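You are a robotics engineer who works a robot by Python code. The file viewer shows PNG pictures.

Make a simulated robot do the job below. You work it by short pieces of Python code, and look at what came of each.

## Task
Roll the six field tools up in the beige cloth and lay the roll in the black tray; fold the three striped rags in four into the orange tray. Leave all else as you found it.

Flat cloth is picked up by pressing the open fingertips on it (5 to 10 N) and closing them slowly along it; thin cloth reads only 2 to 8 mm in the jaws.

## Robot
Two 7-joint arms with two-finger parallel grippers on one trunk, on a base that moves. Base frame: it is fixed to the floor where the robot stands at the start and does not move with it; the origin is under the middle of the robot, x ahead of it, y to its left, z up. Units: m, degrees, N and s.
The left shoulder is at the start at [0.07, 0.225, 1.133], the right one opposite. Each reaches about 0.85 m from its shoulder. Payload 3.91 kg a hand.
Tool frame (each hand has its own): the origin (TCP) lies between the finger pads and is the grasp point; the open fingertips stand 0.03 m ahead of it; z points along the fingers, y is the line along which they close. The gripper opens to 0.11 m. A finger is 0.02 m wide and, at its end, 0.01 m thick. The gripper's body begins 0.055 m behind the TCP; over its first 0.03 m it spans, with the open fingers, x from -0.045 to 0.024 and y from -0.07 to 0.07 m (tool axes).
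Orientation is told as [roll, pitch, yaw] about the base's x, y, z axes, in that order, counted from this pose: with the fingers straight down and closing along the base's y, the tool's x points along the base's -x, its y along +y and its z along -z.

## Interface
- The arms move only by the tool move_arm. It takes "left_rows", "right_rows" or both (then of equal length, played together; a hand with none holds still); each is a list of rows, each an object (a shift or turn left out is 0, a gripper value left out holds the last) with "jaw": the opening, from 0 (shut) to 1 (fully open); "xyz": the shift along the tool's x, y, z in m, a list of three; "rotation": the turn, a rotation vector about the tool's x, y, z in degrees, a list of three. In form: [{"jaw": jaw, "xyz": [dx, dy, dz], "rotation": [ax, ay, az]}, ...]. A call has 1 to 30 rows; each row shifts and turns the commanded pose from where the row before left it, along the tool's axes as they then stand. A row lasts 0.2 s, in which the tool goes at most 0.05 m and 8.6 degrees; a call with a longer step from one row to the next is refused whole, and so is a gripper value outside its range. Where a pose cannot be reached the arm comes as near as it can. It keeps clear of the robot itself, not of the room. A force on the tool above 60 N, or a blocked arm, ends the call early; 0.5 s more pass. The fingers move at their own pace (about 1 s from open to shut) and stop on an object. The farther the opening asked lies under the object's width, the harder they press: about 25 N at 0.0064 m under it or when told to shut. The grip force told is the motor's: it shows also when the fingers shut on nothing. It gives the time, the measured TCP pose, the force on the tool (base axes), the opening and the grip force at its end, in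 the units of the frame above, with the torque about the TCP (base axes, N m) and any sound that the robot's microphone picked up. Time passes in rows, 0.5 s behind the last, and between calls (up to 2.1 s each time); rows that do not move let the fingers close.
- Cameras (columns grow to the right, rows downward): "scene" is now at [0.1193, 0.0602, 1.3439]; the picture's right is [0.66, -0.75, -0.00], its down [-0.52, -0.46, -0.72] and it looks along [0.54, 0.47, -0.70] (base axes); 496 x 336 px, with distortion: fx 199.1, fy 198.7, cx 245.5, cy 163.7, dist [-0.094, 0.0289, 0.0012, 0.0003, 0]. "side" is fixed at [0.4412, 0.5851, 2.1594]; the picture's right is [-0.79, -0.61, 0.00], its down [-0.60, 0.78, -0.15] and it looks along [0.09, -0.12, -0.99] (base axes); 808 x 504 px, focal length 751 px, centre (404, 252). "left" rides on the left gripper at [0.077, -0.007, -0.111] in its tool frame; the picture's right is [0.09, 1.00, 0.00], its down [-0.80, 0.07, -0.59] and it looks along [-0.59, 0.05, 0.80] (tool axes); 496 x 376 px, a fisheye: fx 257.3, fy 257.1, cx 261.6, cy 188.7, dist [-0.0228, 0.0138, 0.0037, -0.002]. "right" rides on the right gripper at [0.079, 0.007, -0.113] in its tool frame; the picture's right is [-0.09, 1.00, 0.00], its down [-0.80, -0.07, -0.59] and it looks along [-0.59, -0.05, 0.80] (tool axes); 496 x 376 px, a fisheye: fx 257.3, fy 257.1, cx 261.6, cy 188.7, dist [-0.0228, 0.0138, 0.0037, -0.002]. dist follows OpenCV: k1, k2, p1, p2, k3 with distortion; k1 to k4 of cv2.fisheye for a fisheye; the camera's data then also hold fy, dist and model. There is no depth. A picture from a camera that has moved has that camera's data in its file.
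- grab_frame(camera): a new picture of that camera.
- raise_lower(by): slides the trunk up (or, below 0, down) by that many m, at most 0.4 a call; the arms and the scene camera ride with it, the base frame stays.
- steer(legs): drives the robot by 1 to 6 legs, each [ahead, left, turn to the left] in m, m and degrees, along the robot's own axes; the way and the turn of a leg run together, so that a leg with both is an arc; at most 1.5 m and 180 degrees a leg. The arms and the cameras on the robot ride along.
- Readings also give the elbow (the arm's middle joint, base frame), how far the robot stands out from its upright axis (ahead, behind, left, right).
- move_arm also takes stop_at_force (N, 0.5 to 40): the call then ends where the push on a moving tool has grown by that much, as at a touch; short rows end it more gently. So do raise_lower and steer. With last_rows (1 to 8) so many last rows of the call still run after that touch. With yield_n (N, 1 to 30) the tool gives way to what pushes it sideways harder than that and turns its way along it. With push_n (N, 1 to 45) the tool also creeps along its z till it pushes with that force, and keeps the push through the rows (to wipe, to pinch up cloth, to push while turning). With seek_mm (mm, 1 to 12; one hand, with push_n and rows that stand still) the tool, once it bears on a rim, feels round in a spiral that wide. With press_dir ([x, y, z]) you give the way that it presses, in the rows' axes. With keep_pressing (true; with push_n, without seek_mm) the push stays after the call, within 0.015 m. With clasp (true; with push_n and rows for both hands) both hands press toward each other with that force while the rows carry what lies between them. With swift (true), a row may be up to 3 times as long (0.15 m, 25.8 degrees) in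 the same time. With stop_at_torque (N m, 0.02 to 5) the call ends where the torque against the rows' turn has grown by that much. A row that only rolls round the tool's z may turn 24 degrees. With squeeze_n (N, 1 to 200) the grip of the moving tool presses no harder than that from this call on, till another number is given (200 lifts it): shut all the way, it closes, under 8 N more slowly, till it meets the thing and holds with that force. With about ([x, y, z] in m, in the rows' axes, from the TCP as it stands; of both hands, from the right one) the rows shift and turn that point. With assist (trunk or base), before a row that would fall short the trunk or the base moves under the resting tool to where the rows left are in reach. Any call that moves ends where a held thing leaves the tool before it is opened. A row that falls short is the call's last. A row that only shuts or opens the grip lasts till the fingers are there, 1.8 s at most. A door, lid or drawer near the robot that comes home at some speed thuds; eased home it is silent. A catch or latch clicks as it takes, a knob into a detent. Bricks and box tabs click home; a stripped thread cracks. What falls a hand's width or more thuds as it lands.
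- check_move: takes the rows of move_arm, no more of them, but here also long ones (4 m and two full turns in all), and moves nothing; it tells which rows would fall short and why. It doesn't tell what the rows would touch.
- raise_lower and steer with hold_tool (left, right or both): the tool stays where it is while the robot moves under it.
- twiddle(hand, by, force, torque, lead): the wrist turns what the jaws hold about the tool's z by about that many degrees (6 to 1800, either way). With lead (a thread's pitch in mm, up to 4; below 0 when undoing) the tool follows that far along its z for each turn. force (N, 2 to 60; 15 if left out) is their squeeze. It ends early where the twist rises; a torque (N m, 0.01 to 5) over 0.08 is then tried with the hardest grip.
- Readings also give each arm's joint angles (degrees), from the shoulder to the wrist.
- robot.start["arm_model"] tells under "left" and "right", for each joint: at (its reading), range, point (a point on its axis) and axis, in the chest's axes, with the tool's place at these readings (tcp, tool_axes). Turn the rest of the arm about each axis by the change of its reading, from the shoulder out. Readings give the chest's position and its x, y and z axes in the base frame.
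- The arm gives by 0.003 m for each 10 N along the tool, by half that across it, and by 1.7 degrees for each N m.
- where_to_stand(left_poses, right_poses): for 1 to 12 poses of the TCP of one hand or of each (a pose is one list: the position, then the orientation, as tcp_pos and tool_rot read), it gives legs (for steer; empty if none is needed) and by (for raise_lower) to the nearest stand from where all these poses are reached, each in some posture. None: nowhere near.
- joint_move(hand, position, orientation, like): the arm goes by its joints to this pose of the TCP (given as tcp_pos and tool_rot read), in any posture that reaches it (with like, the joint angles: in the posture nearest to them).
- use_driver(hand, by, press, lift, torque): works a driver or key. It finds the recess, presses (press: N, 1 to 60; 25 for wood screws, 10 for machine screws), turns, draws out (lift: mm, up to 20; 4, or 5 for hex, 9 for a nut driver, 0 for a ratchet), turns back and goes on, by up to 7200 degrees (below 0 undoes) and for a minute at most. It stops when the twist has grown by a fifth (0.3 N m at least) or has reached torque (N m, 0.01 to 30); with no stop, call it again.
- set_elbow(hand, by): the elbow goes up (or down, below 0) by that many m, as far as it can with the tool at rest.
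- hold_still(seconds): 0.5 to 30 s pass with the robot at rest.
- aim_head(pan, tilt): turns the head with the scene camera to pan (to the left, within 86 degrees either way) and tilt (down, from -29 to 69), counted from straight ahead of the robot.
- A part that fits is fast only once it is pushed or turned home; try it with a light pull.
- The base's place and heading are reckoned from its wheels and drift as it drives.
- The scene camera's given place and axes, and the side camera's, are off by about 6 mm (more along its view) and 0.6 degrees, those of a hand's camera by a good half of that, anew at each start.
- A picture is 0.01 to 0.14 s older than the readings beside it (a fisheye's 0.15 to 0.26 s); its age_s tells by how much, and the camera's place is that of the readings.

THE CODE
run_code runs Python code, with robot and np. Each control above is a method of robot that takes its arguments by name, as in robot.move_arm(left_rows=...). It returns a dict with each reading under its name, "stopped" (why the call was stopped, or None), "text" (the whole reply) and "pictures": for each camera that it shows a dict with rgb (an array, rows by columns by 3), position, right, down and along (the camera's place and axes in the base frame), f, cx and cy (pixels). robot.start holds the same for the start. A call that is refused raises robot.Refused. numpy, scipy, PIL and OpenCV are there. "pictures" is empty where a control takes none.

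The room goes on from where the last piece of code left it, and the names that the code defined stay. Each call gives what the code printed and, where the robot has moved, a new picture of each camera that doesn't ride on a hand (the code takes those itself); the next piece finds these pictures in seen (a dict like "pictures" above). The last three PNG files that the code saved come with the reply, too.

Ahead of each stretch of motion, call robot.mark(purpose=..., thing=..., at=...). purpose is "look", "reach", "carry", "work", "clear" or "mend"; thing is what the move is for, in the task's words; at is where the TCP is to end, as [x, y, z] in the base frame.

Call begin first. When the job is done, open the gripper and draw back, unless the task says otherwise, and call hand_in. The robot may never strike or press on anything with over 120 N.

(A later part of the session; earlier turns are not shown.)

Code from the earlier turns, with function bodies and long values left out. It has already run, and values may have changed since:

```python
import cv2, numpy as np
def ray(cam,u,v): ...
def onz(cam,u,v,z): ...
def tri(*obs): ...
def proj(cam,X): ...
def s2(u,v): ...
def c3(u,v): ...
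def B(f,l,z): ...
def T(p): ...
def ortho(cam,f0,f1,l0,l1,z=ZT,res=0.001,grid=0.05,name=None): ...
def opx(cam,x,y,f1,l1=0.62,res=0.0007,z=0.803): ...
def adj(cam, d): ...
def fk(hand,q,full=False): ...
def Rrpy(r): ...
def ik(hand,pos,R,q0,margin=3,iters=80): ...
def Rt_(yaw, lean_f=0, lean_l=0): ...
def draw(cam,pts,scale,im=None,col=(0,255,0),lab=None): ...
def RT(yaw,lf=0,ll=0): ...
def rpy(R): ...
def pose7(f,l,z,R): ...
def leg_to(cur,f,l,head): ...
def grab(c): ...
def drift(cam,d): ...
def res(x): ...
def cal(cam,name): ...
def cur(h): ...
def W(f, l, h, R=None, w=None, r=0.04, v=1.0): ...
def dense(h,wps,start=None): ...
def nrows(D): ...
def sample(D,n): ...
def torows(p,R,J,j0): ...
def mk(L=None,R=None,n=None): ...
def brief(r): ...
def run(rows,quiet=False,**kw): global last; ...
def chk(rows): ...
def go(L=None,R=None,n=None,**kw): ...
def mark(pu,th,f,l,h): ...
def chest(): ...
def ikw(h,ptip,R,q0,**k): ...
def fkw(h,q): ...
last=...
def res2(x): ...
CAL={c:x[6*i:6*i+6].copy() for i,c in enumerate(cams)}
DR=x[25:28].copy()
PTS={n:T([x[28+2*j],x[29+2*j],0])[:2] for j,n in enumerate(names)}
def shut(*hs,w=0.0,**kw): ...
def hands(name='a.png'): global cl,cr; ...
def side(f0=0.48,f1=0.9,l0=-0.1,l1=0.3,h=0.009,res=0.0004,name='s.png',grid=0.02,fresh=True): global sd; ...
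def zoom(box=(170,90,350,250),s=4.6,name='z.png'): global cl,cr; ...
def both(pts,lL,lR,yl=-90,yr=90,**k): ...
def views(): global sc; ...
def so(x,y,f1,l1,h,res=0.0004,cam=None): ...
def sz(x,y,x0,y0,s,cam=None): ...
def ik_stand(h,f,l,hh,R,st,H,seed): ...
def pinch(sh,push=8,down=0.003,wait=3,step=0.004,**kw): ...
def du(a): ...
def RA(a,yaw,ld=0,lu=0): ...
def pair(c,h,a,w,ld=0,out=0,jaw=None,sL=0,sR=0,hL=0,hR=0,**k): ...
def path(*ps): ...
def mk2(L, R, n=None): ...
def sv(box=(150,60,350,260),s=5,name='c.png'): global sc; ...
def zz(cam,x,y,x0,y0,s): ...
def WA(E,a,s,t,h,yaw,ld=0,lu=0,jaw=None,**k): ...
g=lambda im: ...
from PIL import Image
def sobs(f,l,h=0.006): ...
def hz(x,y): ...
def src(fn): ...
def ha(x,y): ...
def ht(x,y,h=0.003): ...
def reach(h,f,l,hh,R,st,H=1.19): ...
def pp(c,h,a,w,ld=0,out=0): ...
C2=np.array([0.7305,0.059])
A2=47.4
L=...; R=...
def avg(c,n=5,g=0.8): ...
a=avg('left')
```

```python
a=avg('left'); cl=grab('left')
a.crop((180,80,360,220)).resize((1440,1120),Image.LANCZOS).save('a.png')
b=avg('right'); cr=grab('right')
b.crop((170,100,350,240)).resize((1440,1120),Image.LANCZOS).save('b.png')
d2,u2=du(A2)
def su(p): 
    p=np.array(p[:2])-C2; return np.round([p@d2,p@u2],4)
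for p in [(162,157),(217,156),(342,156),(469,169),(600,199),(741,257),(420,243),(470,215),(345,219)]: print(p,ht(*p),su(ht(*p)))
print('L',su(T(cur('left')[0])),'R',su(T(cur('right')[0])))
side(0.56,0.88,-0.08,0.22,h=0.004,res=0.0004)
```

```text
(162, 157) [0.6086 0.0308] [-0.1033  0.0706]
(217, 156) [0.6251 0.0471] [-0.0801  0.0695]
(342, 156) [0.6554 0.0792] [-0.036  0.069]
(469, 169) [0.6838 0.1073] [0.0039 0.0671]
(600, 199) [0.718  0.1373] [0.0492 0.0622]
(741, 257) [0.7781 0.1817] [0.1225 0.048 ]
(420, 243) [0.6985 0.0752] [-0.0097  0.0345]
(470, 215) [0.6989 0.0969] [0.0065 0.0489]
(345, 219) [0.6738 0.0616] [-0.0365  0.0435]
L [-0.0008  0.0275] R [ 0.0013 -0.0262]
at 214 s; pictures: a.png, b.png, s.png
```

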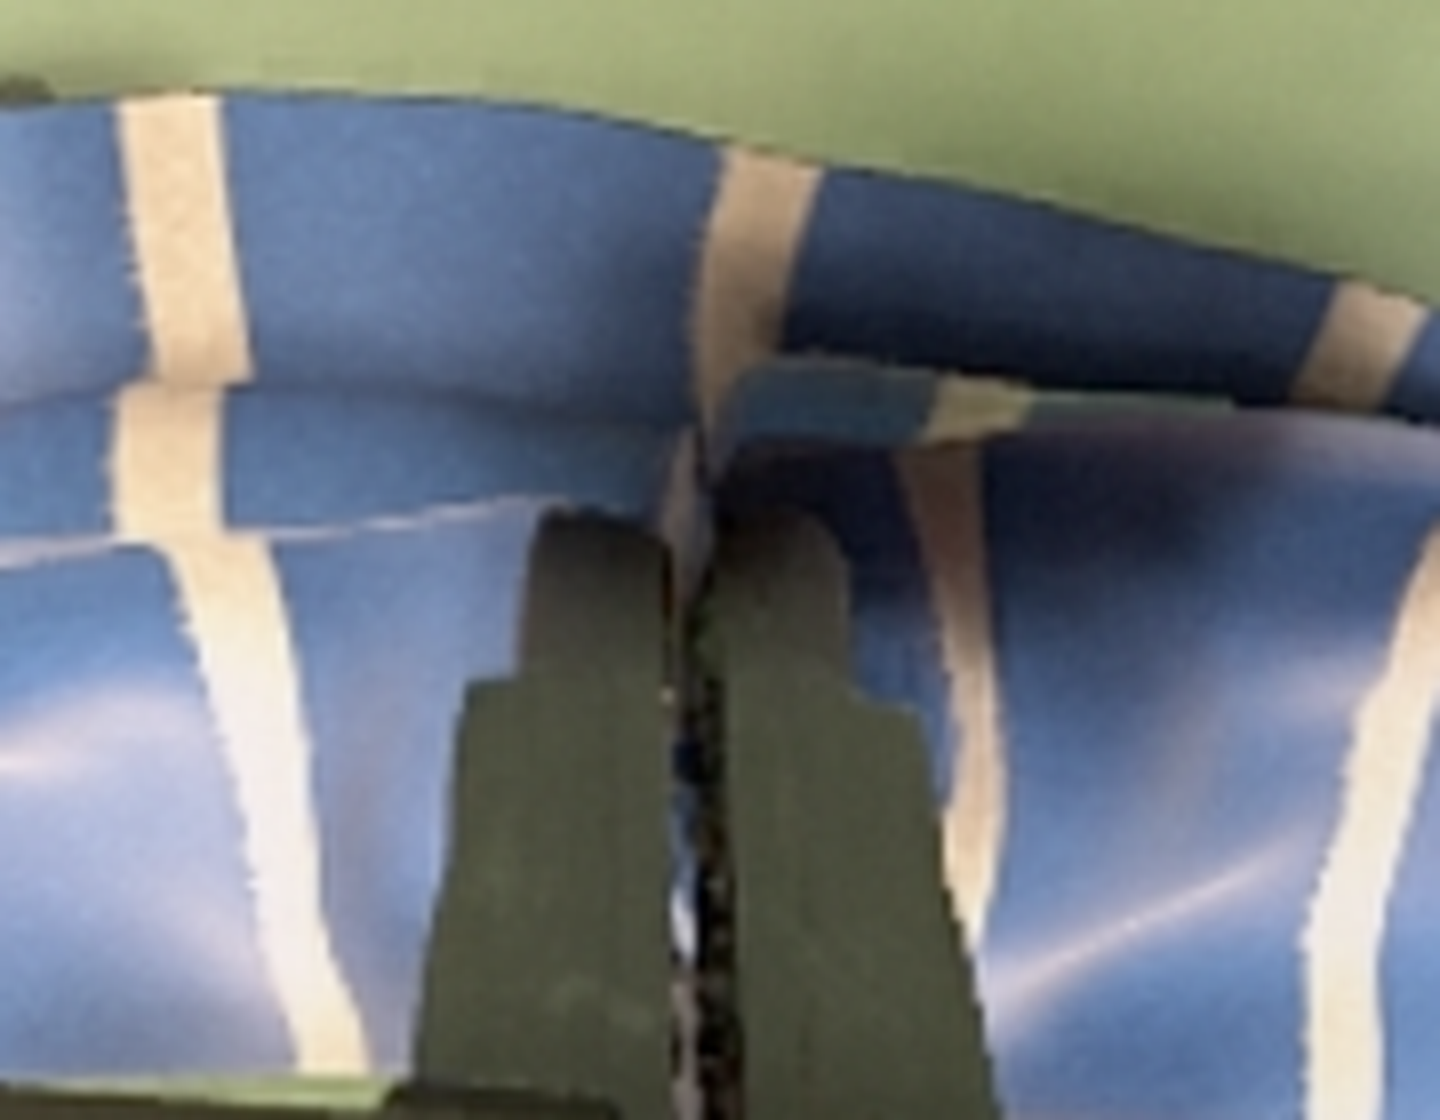

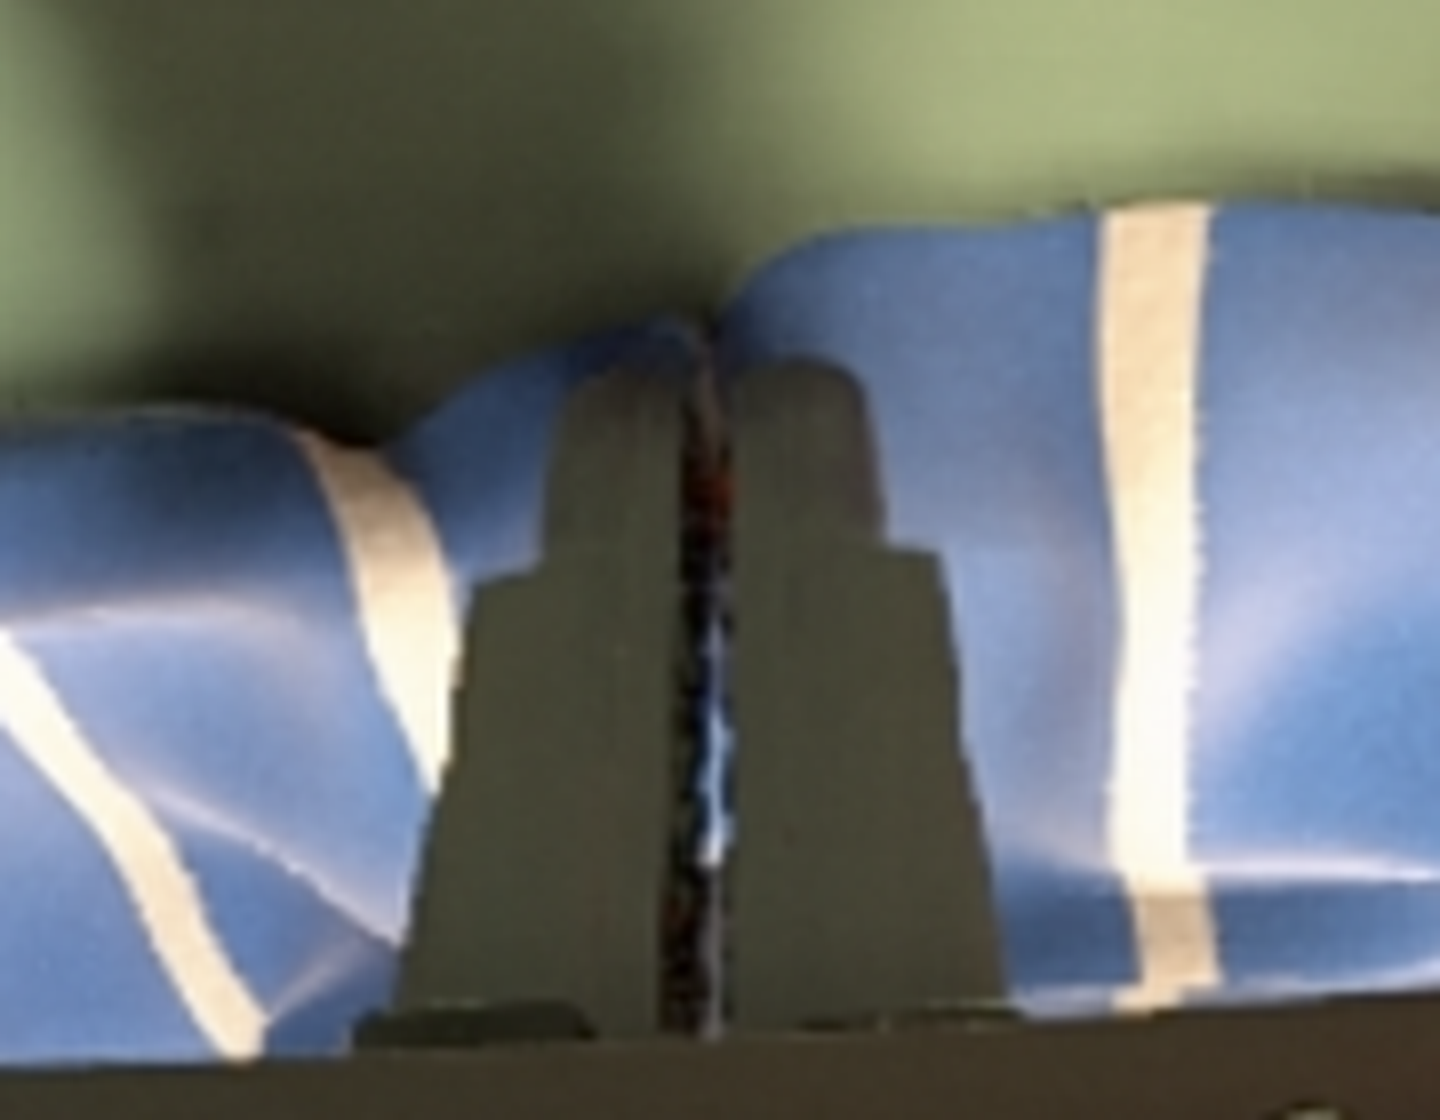

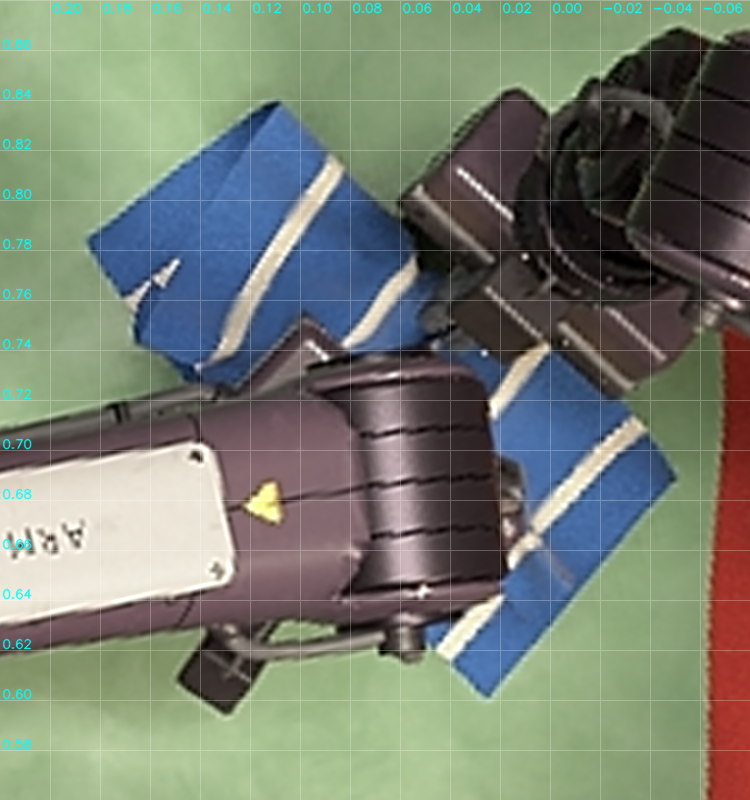

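```python
p=C2+0.006*d2+0.047*u2
mark('mend','blue rag',p[0],p[1],0.003)
p0=T(cur('left')[0])
r=go(L=[W(p0[0],p0[1],0.012,RA(A2,-90,0,-14),0.0,r=0.003,v=0.5),W(*(C2+0.003*d2+0.037*u2),0.014,RA(A2,-90,0,-11),0.04,r=0.005,v=0.3),W(p[0],p[1],0.008,RA(A2,-90,0,-8),0.04,v=0.3)])
cl=grab('left'); Image.fromarray(cl['rgb']).crop((80,60,460,240)).resize((1520,720),Image.LANCZOS).save('a.png')
```

```text
left tip f,l,h [0.6996 0.0955 0.0042] rpy [  0.2  -8.  -42.9] F [-1.5 -1.2  3. ] open 0.0403 grip 0.1 q [  90   12 -107   97  -67   -8  130]
right tip f,l,h [0.7508 0.0422 0.003 ] rpy [  0.  -14.4 137.5] F [-1.1  1.5  9.1] open 0.0019 grip 25.1 q [ 102   21 -127   86  -52   26   21]
t 215.5 chest z 1.1896 stopped None ["left joints allow a turn about the tool's z of: [170.0, -50.0]"]
at 216 s; pictures: scene, side, a.png
```

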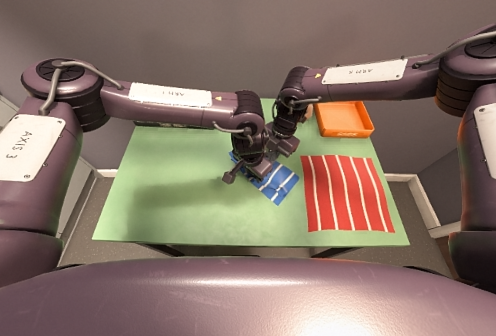

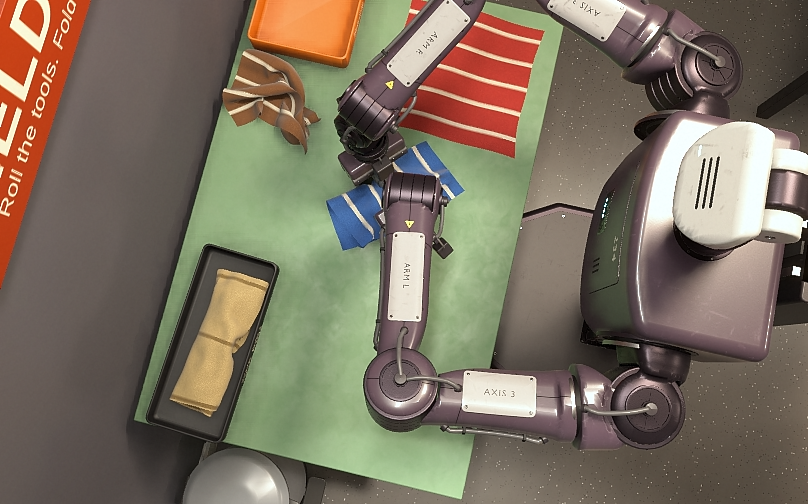

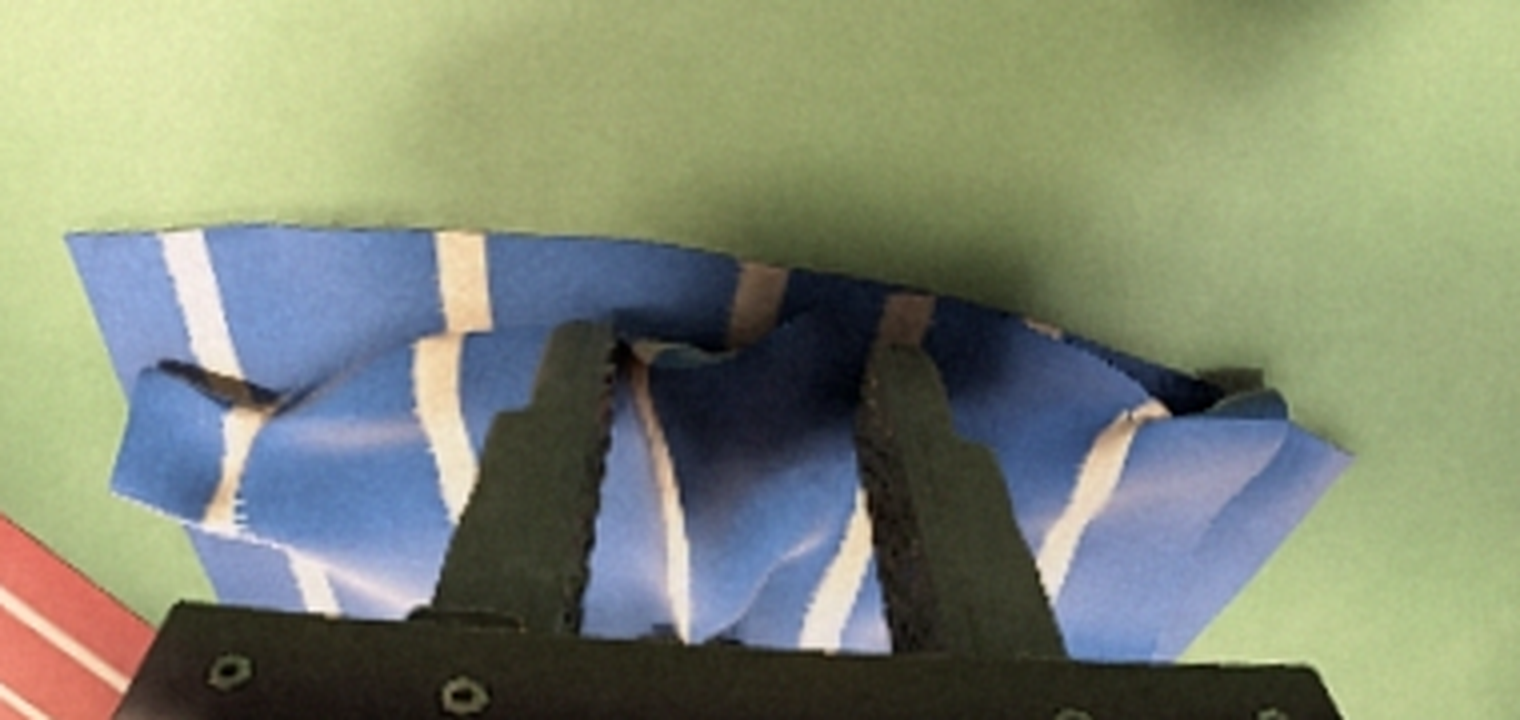

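```python
p=C2+0.006*d2+0.0545*u2
mark('mend','blue rag',p[0],p[1],0.003)
p0=T(cur('left')[0])
r=go(L=[W(p0[0],p0[1],0.012,RA(A2-2,-90,0,-8),0.04,r=0.003,v=0.5),W(p[0],p[1],0.012,RA(A2-6,-90,0,-8),0.04,r=0.003,v=0.5),W(p[0],p[1],0.005,RA(A2-6,-90,0,-8),0.04,v=0.5)])
cl=grab('left'); Image.fromarray(cl['rgb']).crop((80,60,460,240)).resize((1520,720),Image.LANCZOS).save('a.png')
```

```text
left tip f,l,h [0.695  0.0994 0.0053] rpy [ -0.2  -7.5 -48.4] F [-1.6 -0.1  3.1] open 0.0403 grip 0.2 q [  90   13 -108   98  -66   -6  124]
right tip f,l,h [0.7508 0.0422 0.003 ] rpy [  0.  -14.4 137.5] F [-1.2  1.3  9.5] open 0.0019 grip 25.2 q [ 102   21 -127   86  -52   26   21]
t 216.8 chest z 1.1896 stopped None ["left joints allow a turn about the tool's z of: [320.0, -50.0]"]
at 217 s; pictures: scene, side, a.png
```

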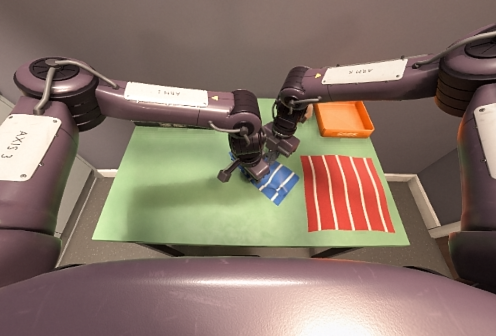

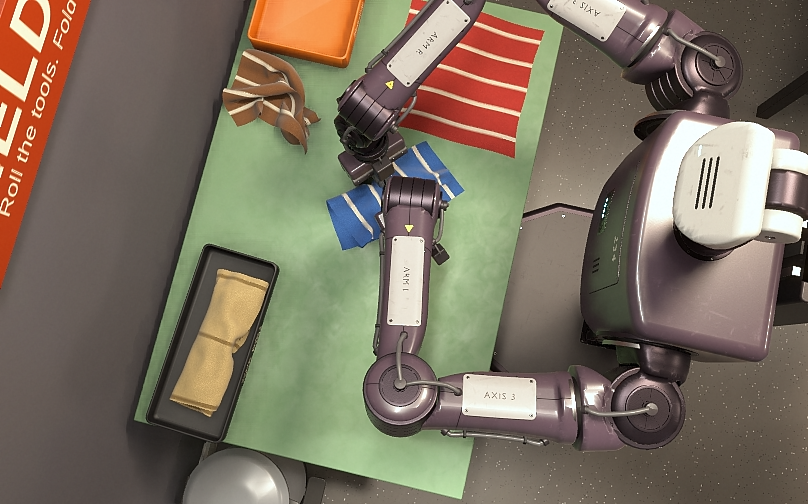

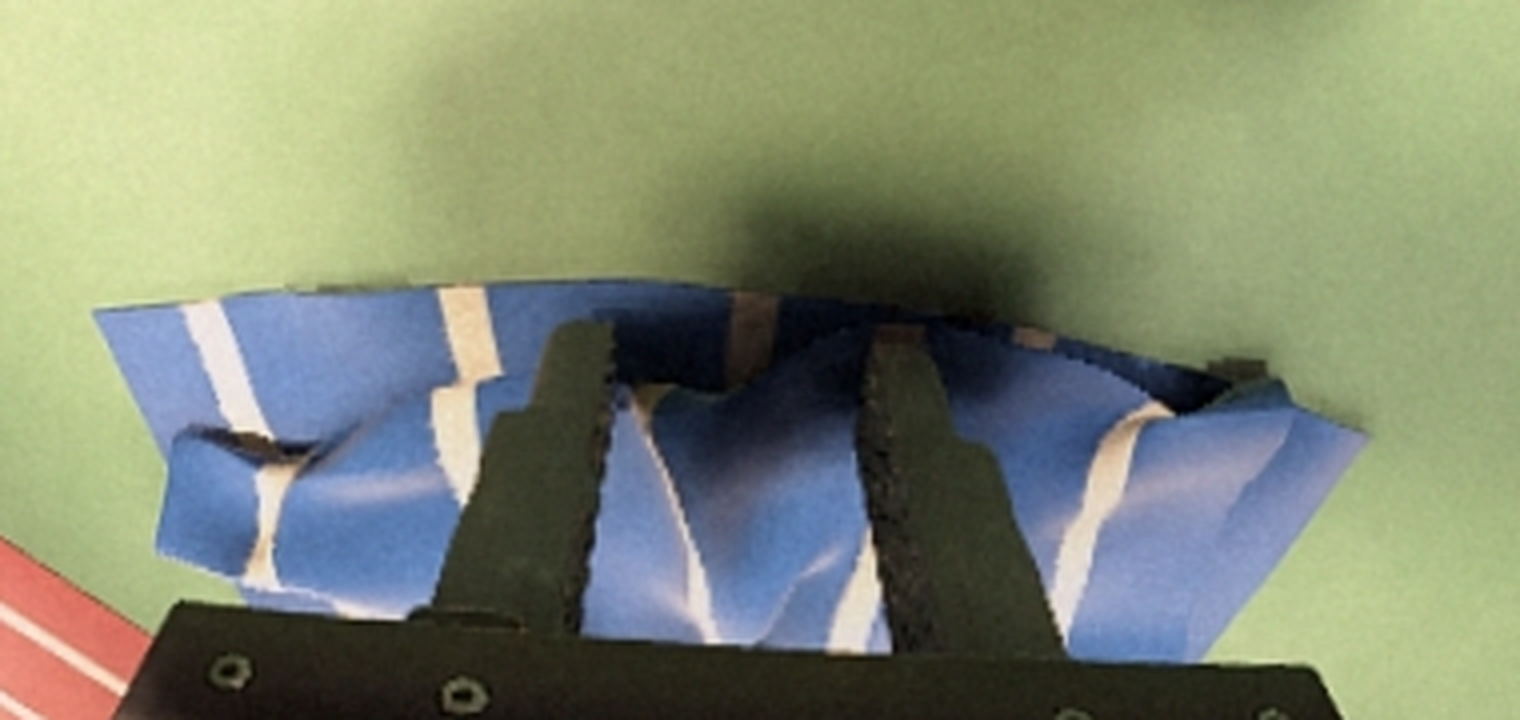

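```python
p=C2+0.026*d2+0.052*u2
mark('mend','blue rag',p[0],p[1],0.002)
r=pinch({'left':1},push=8,down=0.002,wait=2)
hands()
Image.fromarray(cl['rgb']).crop((80,60,460,240)).resize((1520,720),Image.LANCZOS).save('b.png')
```

```text
left tip f,l,h [0.7093 0.1104 0.003 ] rpy [ -0.3  -8.  -48.8] F [-2.4 -1.8  7.9] open 0.0032 grip 7.8 q [  90   15 -108   97  -65   -6  121]
right tip f,l,h [0.7507 0.0423 0.003 ] rpy [ -0.1 -14.4 137.5] F [-0.6  1.5  8.5] open 0.0019 grip 25.4 q [ 101   21 -127   86  -52   26   21]
t 219.9 chest z 1.1897 stopped None ["left joints allow a turn about the tool's z of: [310.0, -60.0]"]
at 220 s; pictures: scene, side, a.png, b.png
```

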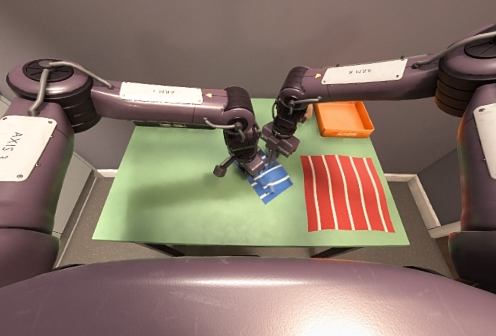

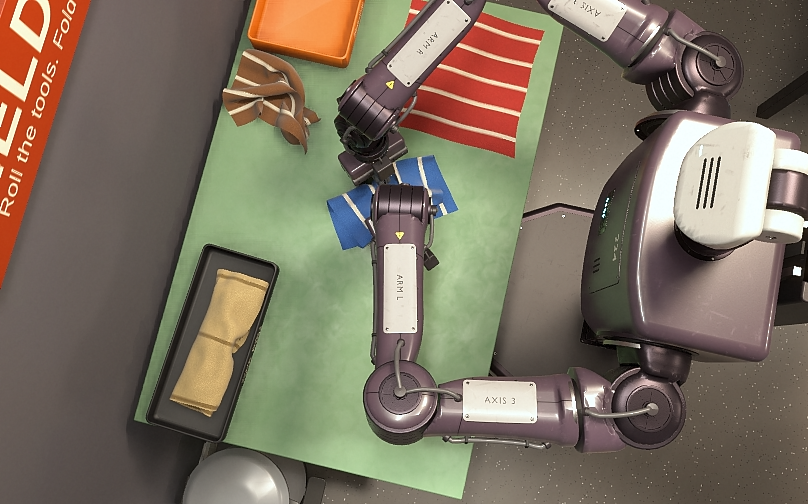

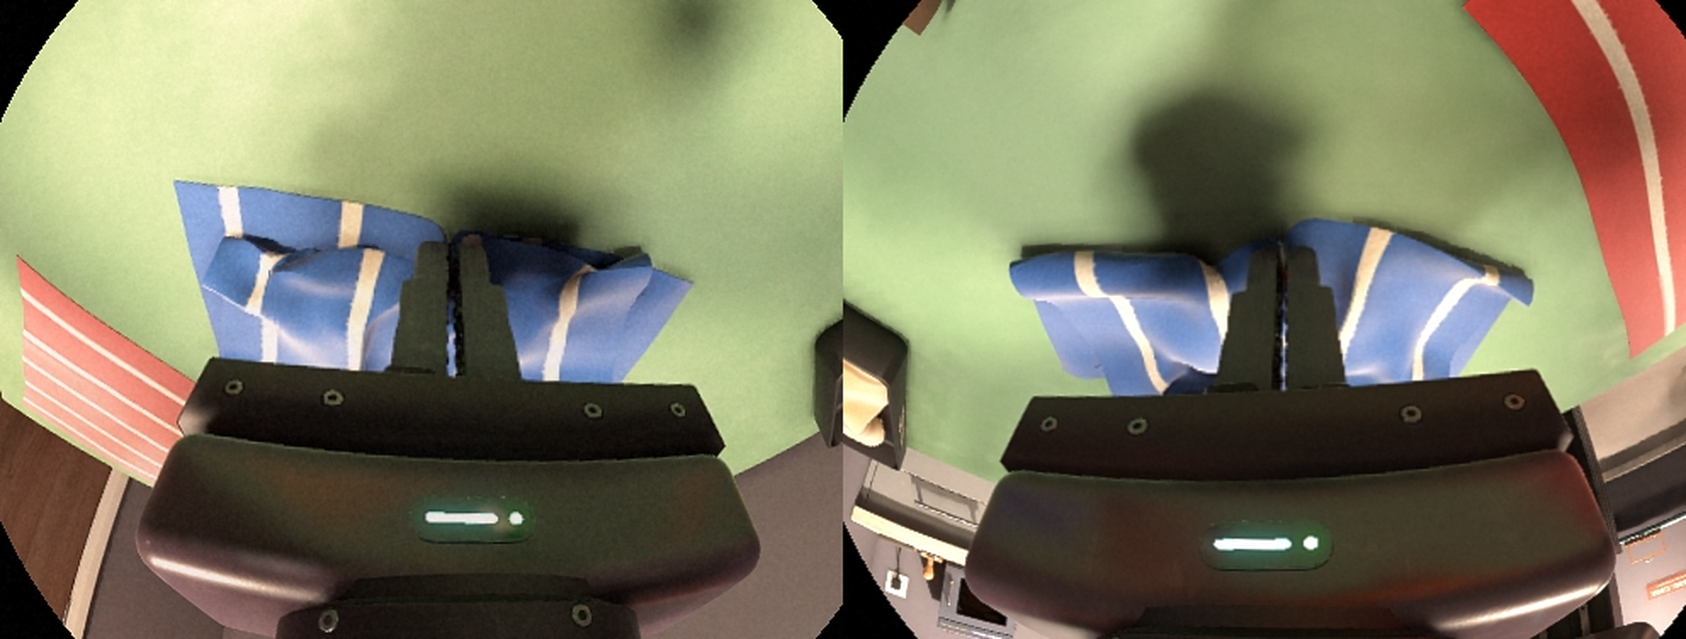

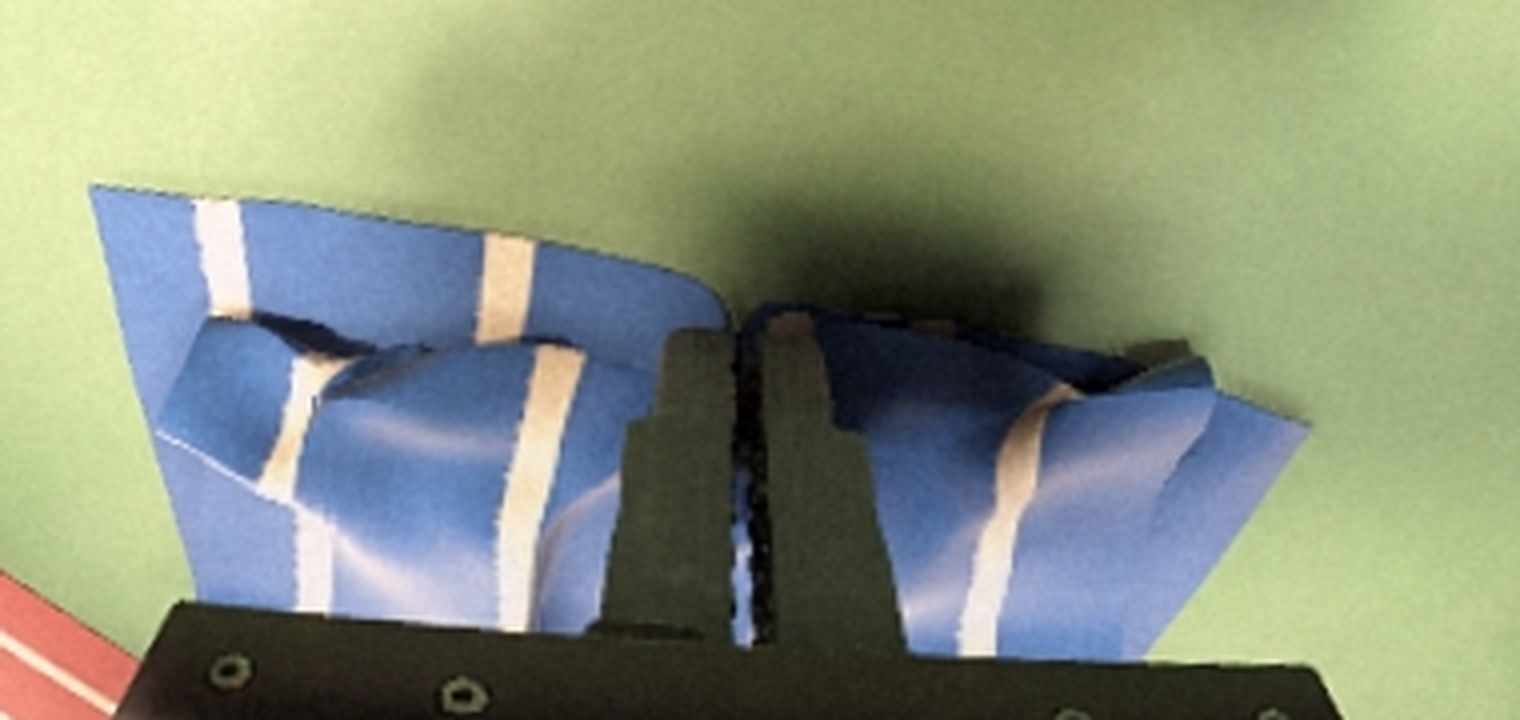

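```python
C3=np.array([0.729,0.075])
mark('work','blue rag',C3[0],C3[1],0.15)
L,R=path(pair(C3,0.04,36,0.078,0,10,0.0,v=0.4),pair(C3,0.11,33,0.078,0,10,0.0,v=0.5),pair(C3,0.15,25,0.078,0,10,0.0,v=0.5))
rows=mk2(L,R); 
r=run(rows)
hands(); sv()
```

```text
left tip f,l,h [0.7138 0.1113 0.1473] rpy [  0.1  -9.8 -64.6] F [-1.6 -0.5 -0.8] open 0.0032 grip 7.4 q [ 108   20 -102  104  -71   12  110]
right tip f,l,h [0.7456 0.0391 0.1467] rpy [  0.3  -9.9 115.1] F [ 1.1  0.5 -0.6] open 0.0019 grip 25.0 q [ 116   29 -115   99  -67   27   47]
t 222.6 chest z 1.1894 stopped None ["left joints allow a turn about the tool's z of: [170.0, -60.0]", "right joints allow a turn about the tool's z of: [130.0, -170.0]"]
at 224 s; pictures: scene, side, a.png, c.png
```

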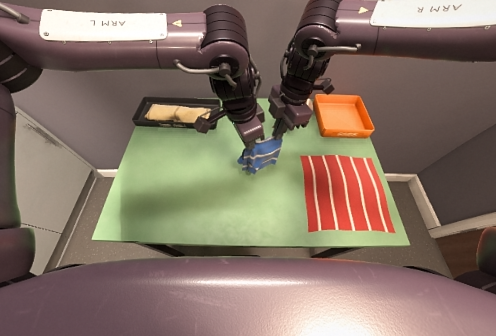

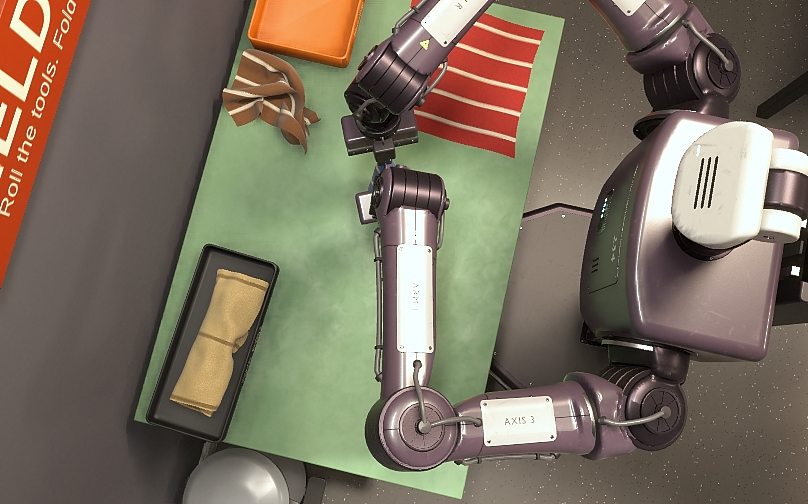

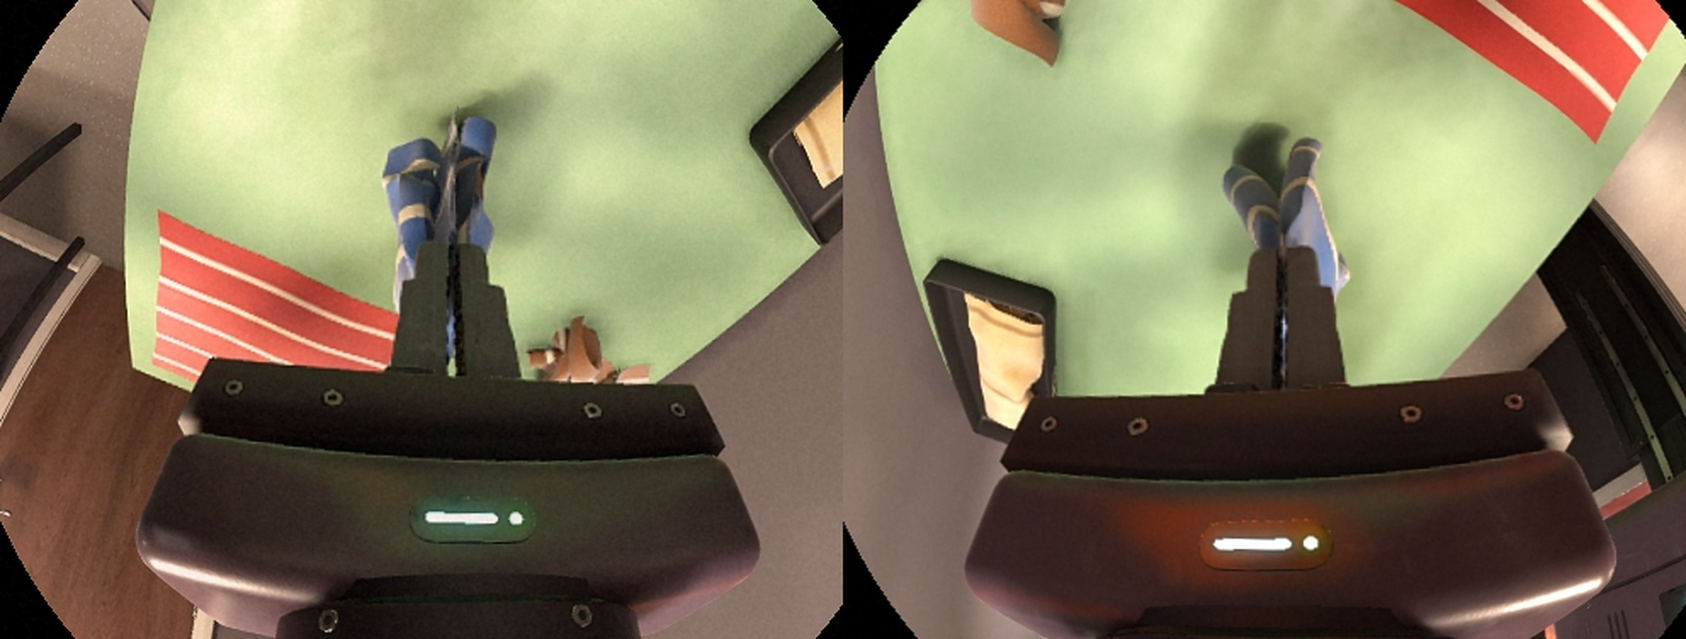

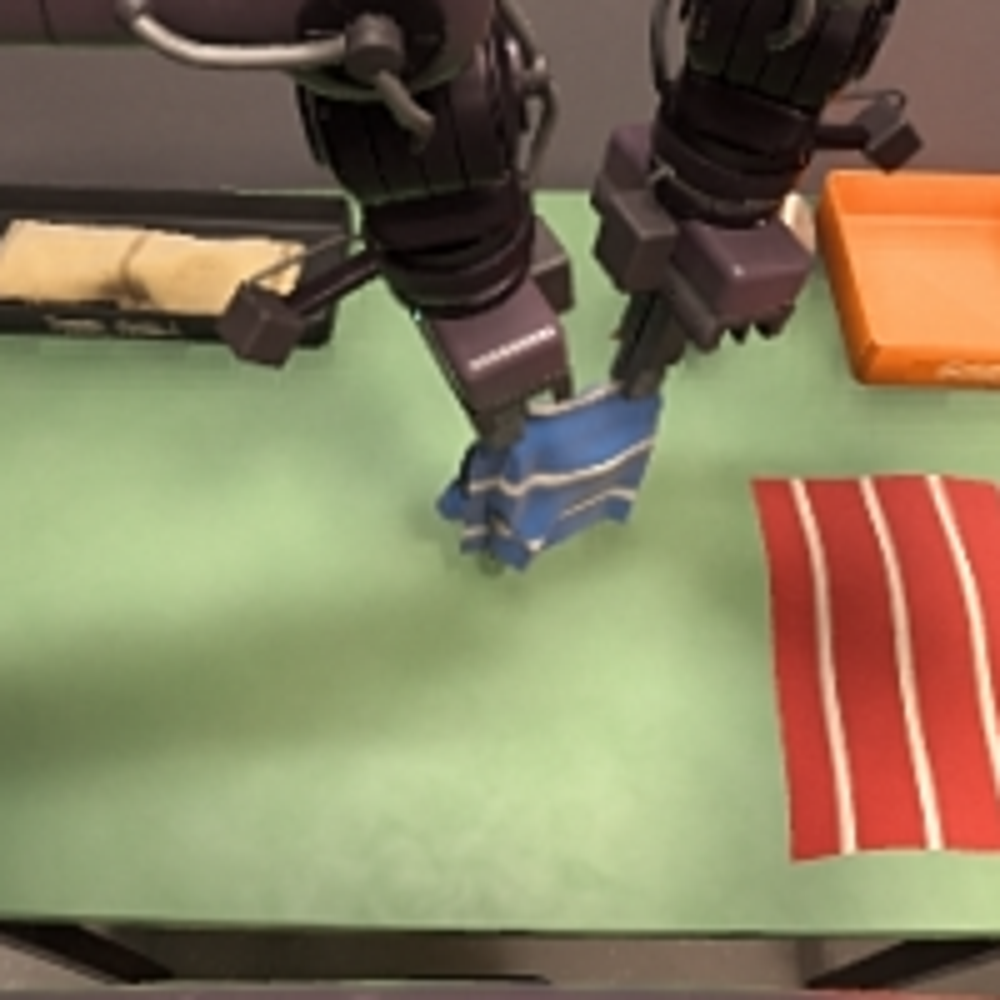

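```python
a=avg('left'); b=avg('right')
o=Image.new('RGB',(1800,1100))
o.paste(a.crop((215,55,305,165)).resize((900,1100),Image.LANCZOS),(0,0))
o.paste(b.crop((215,65,305,175)).resize((900,1100),Image.LANCZOS),(900,0)); o.save('a.png')
s=avg('scene',8); s.crop((225,125,295,185)).resize((1260,1080),Image.LANCZOS).save('b.png')
print(leg_to(last['robot x, y, heading'],0.315,-0.055,24.6-8))
print(src(sv)[:1500])
```

```text
[0.06041166306443634, -0.16815056998969477, -9.200000000000001]
  3           RESUME                   0

  5           LOAD_GLOBAL              1 (cal + NULL)
              LOAD_GLOBAL              3 (grab + NULL)
              LOAD_CONST               1 ('scene')
              CALL                     1
              LOAD_CONST               1 ('scene')
              CALL                     2
              STORE_GLOBAL             2 (sc)
              LOAD_FAST                0 (box)
              UNPACK_SEQUENCE          4
              STORE_FAST_STORE_FAST   52 (x0, y0)
              STORE_FAST_STORE_FAST   86 (x1, y1)

  6           LOAD_GLOBAL              6 (Image)
              LOAD_ATTR                9 (fromarray + NULL|self)
              LOAD_GLOBAL              4 (sc)
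              LOAD_CONST               2 ('rgb')
              BINARY_SUBSCR
              LOAD_FAST_LOAD_FAST     70 (y0, y1)
              BUILD_SLICE              2
              LOAD_FAST_LOAD_FAST     53 (x0, x1)
              BUILD_SLICE              2
              BUILD_TUPLE              2
              BINARY_SUBSCR
              CALL                     1
              LOAD_ATTR               11 (resize + NULL|self)
              LOAD_GLOBAL             13 (int + NULL)
              LOAD_FAST_LOAD_FAST     83 (x1, x0)
              BINARY_OP               10 (-)
              LOAD_FAST                1 (s)
              BINARY_OP                5 (*)
              CALL                     1
              LOAD_GLOBAL             13 (int + NULL)
at 224 s; pictures: a.png, b.png
```

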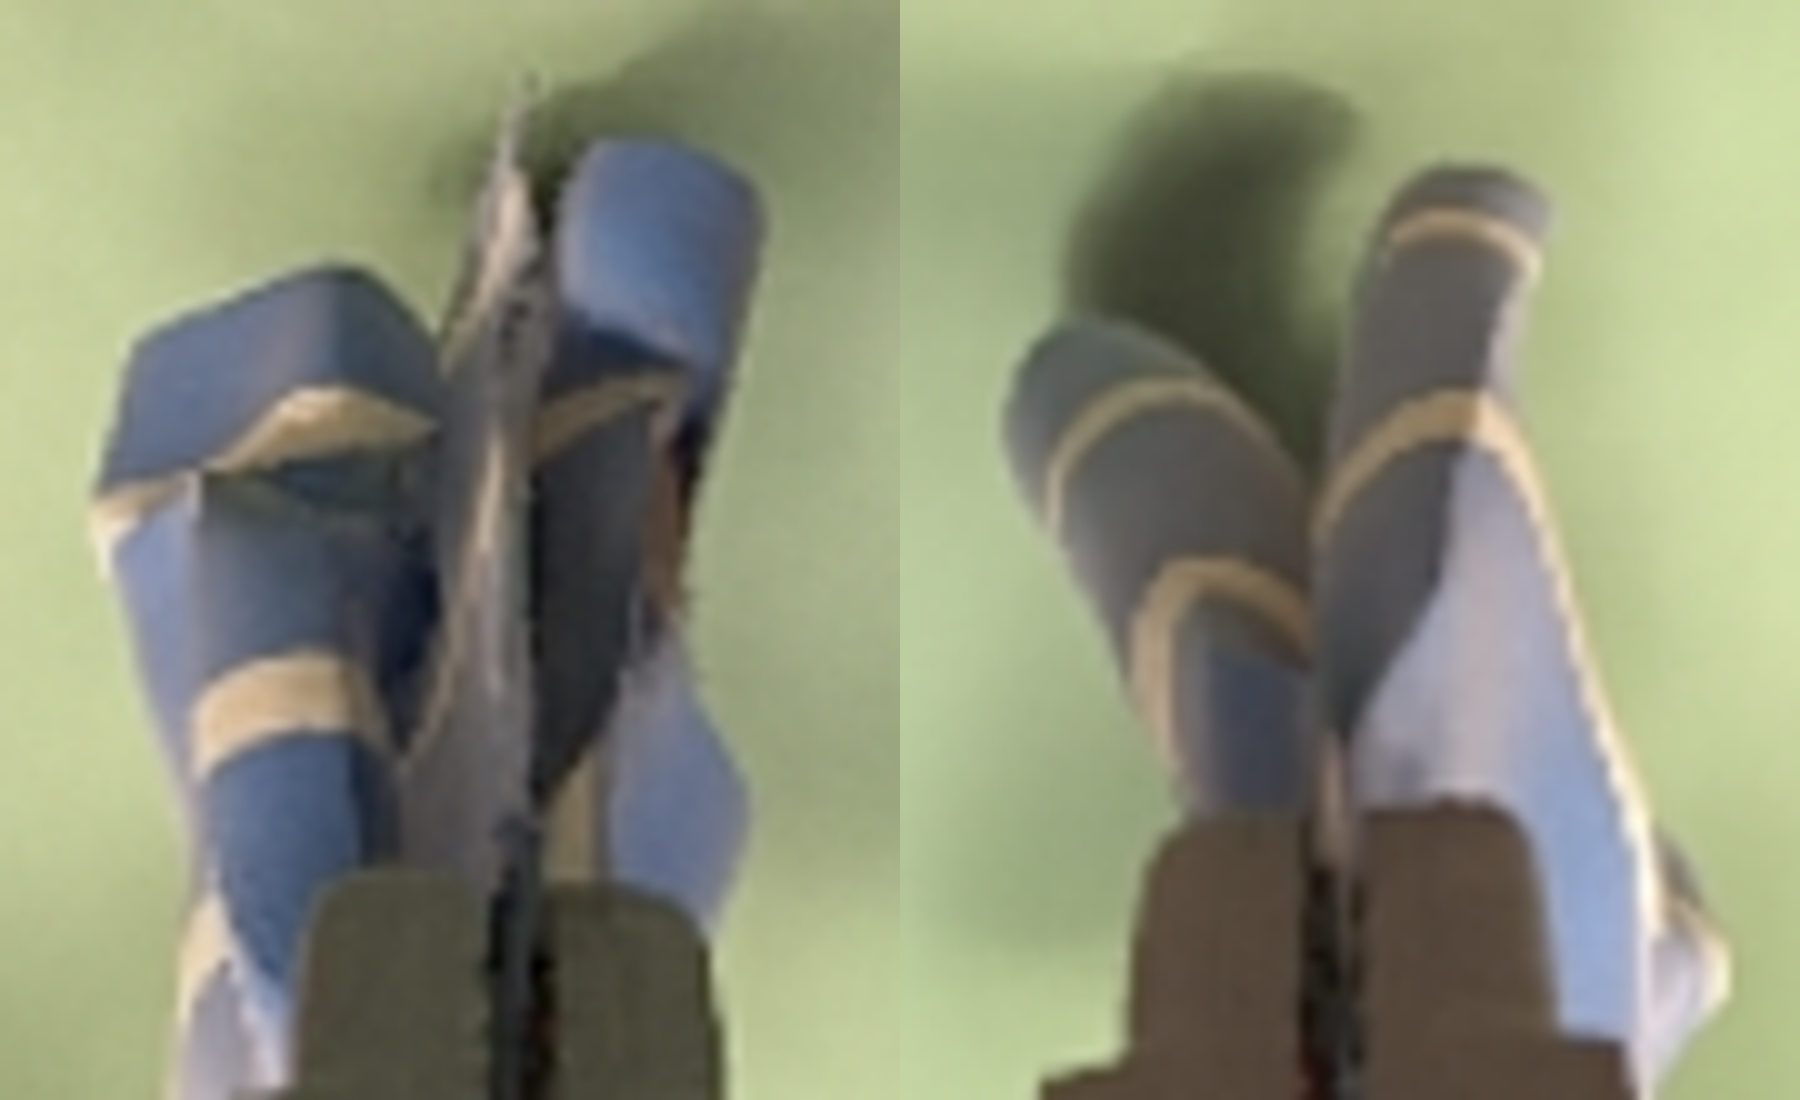

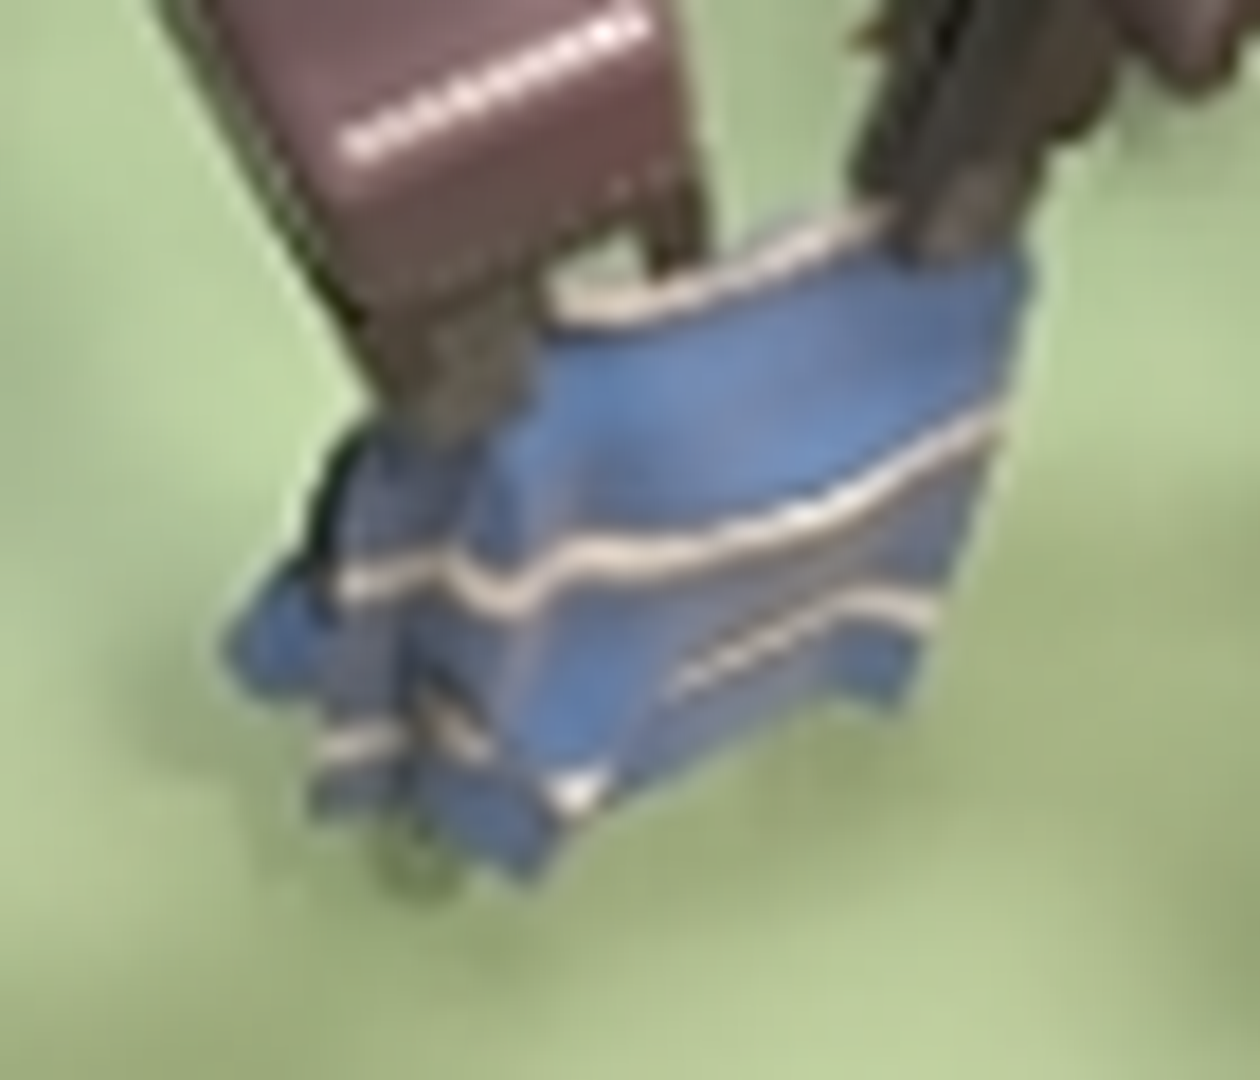

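```python
mark('carry','blue rag',0.766,-0.17,0.147)
leg=leg_to(last['robot x, y, heading'],0.315,-0.055,24.6-8)
r=robot.steer(legs=[leg]); last=r
print(r['text'][:200]); brief(r) if 'brief' in globals() else None
print(r['robot x, y, heading'],T(np.array([*r['robot x, y, heading'][:2],0])))
side(0.45,1.12,-0.40,0.35,h=0.003,res=0.0006,grid=0.05)
print(DR, CAL, PTS if len(str(PTS))<1500 else 'long')
```

```text
clock: 226.0
left_tcp_pos: [0.7386, 0.199, 0.9761]
left_tool_rot: [0.1, -9.7, -49.4]
left_contact_force: [-1.0, 0.5, 1.0]
left_wrist_torque: [-0.06, -0.19, 0.02]
left_opening: 0.0032
left_grasp_force:
left tip f,l,h [ 0.7558 -0.1314  0.1463] rpy [  0.1  -9.7 -74. ] F [-0.7  0.9  1. ] open 0.0032 grip 7.7 q [ 108   20 -102  104  -71   12  110]
right tip f,l,h [ 0.775  -0.2078  0.1459] rpy [  0.2  -9.9 105.4] F [1.1 1.8 0.5] open 0.0019 grip 25.0 q [ 116   30 -115  100  -67   27   47]
t 226.0 chest z 1.1894 stopped None []
[0.3073, 0.0864, 16.5] [ 0.3154 -0.0494  0.    ]
[-0.0048  0.0019  0.0122] {'side': array([ 0.0007,  0.0016, -0.0056, -0.0043,  0.0016,  0.0037]), 'scene': array([ 0.0027,  0.0012,  0.0057, -0.0055, -0.0009, -0.0041]), 'left': array([-0.0028,  0.0016, -0.0083, -0.0027, -0.0024,  0.003 ]), 'right': array([ 0.0021, -0.0001, -0.0037,  0.0003,  0.0013, -0.0043])} {'bFL': array([0.8531, 0.2368]), 'bFR': array([ 0.8512, -0.0263]), 'bM': array([0.5168, 0.1074]), 'bMF': array([0.8598, 0.1021]), 'bNL': array([0.5119, 0.2424]), 'bNR': array([ 0.5105, -0.02  ]), 'rFL': array([ 0.7852, -0.0672]), 'rFR': array([ 0.7822, -0.3269]), 'rNL': array([ 0.5229, -0.0605]), 'rNR': array([ 0.5211, -0.3197]), 's1': array([ 0.528 , -0.0957]), 's2': array([ 0.531 , -0.1461]), 's3': array([ 0.5283, -0.1954]), 's4': array([ 0.5283, -0.2452]), 's5': array([ 0.5238, -0.294 ]),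 'tNL': array([0.4821, 0.5627]), 'tNR': array([ 0.4878, -0.3543])}
at 227 s; pictures: scene, side, s.png
```

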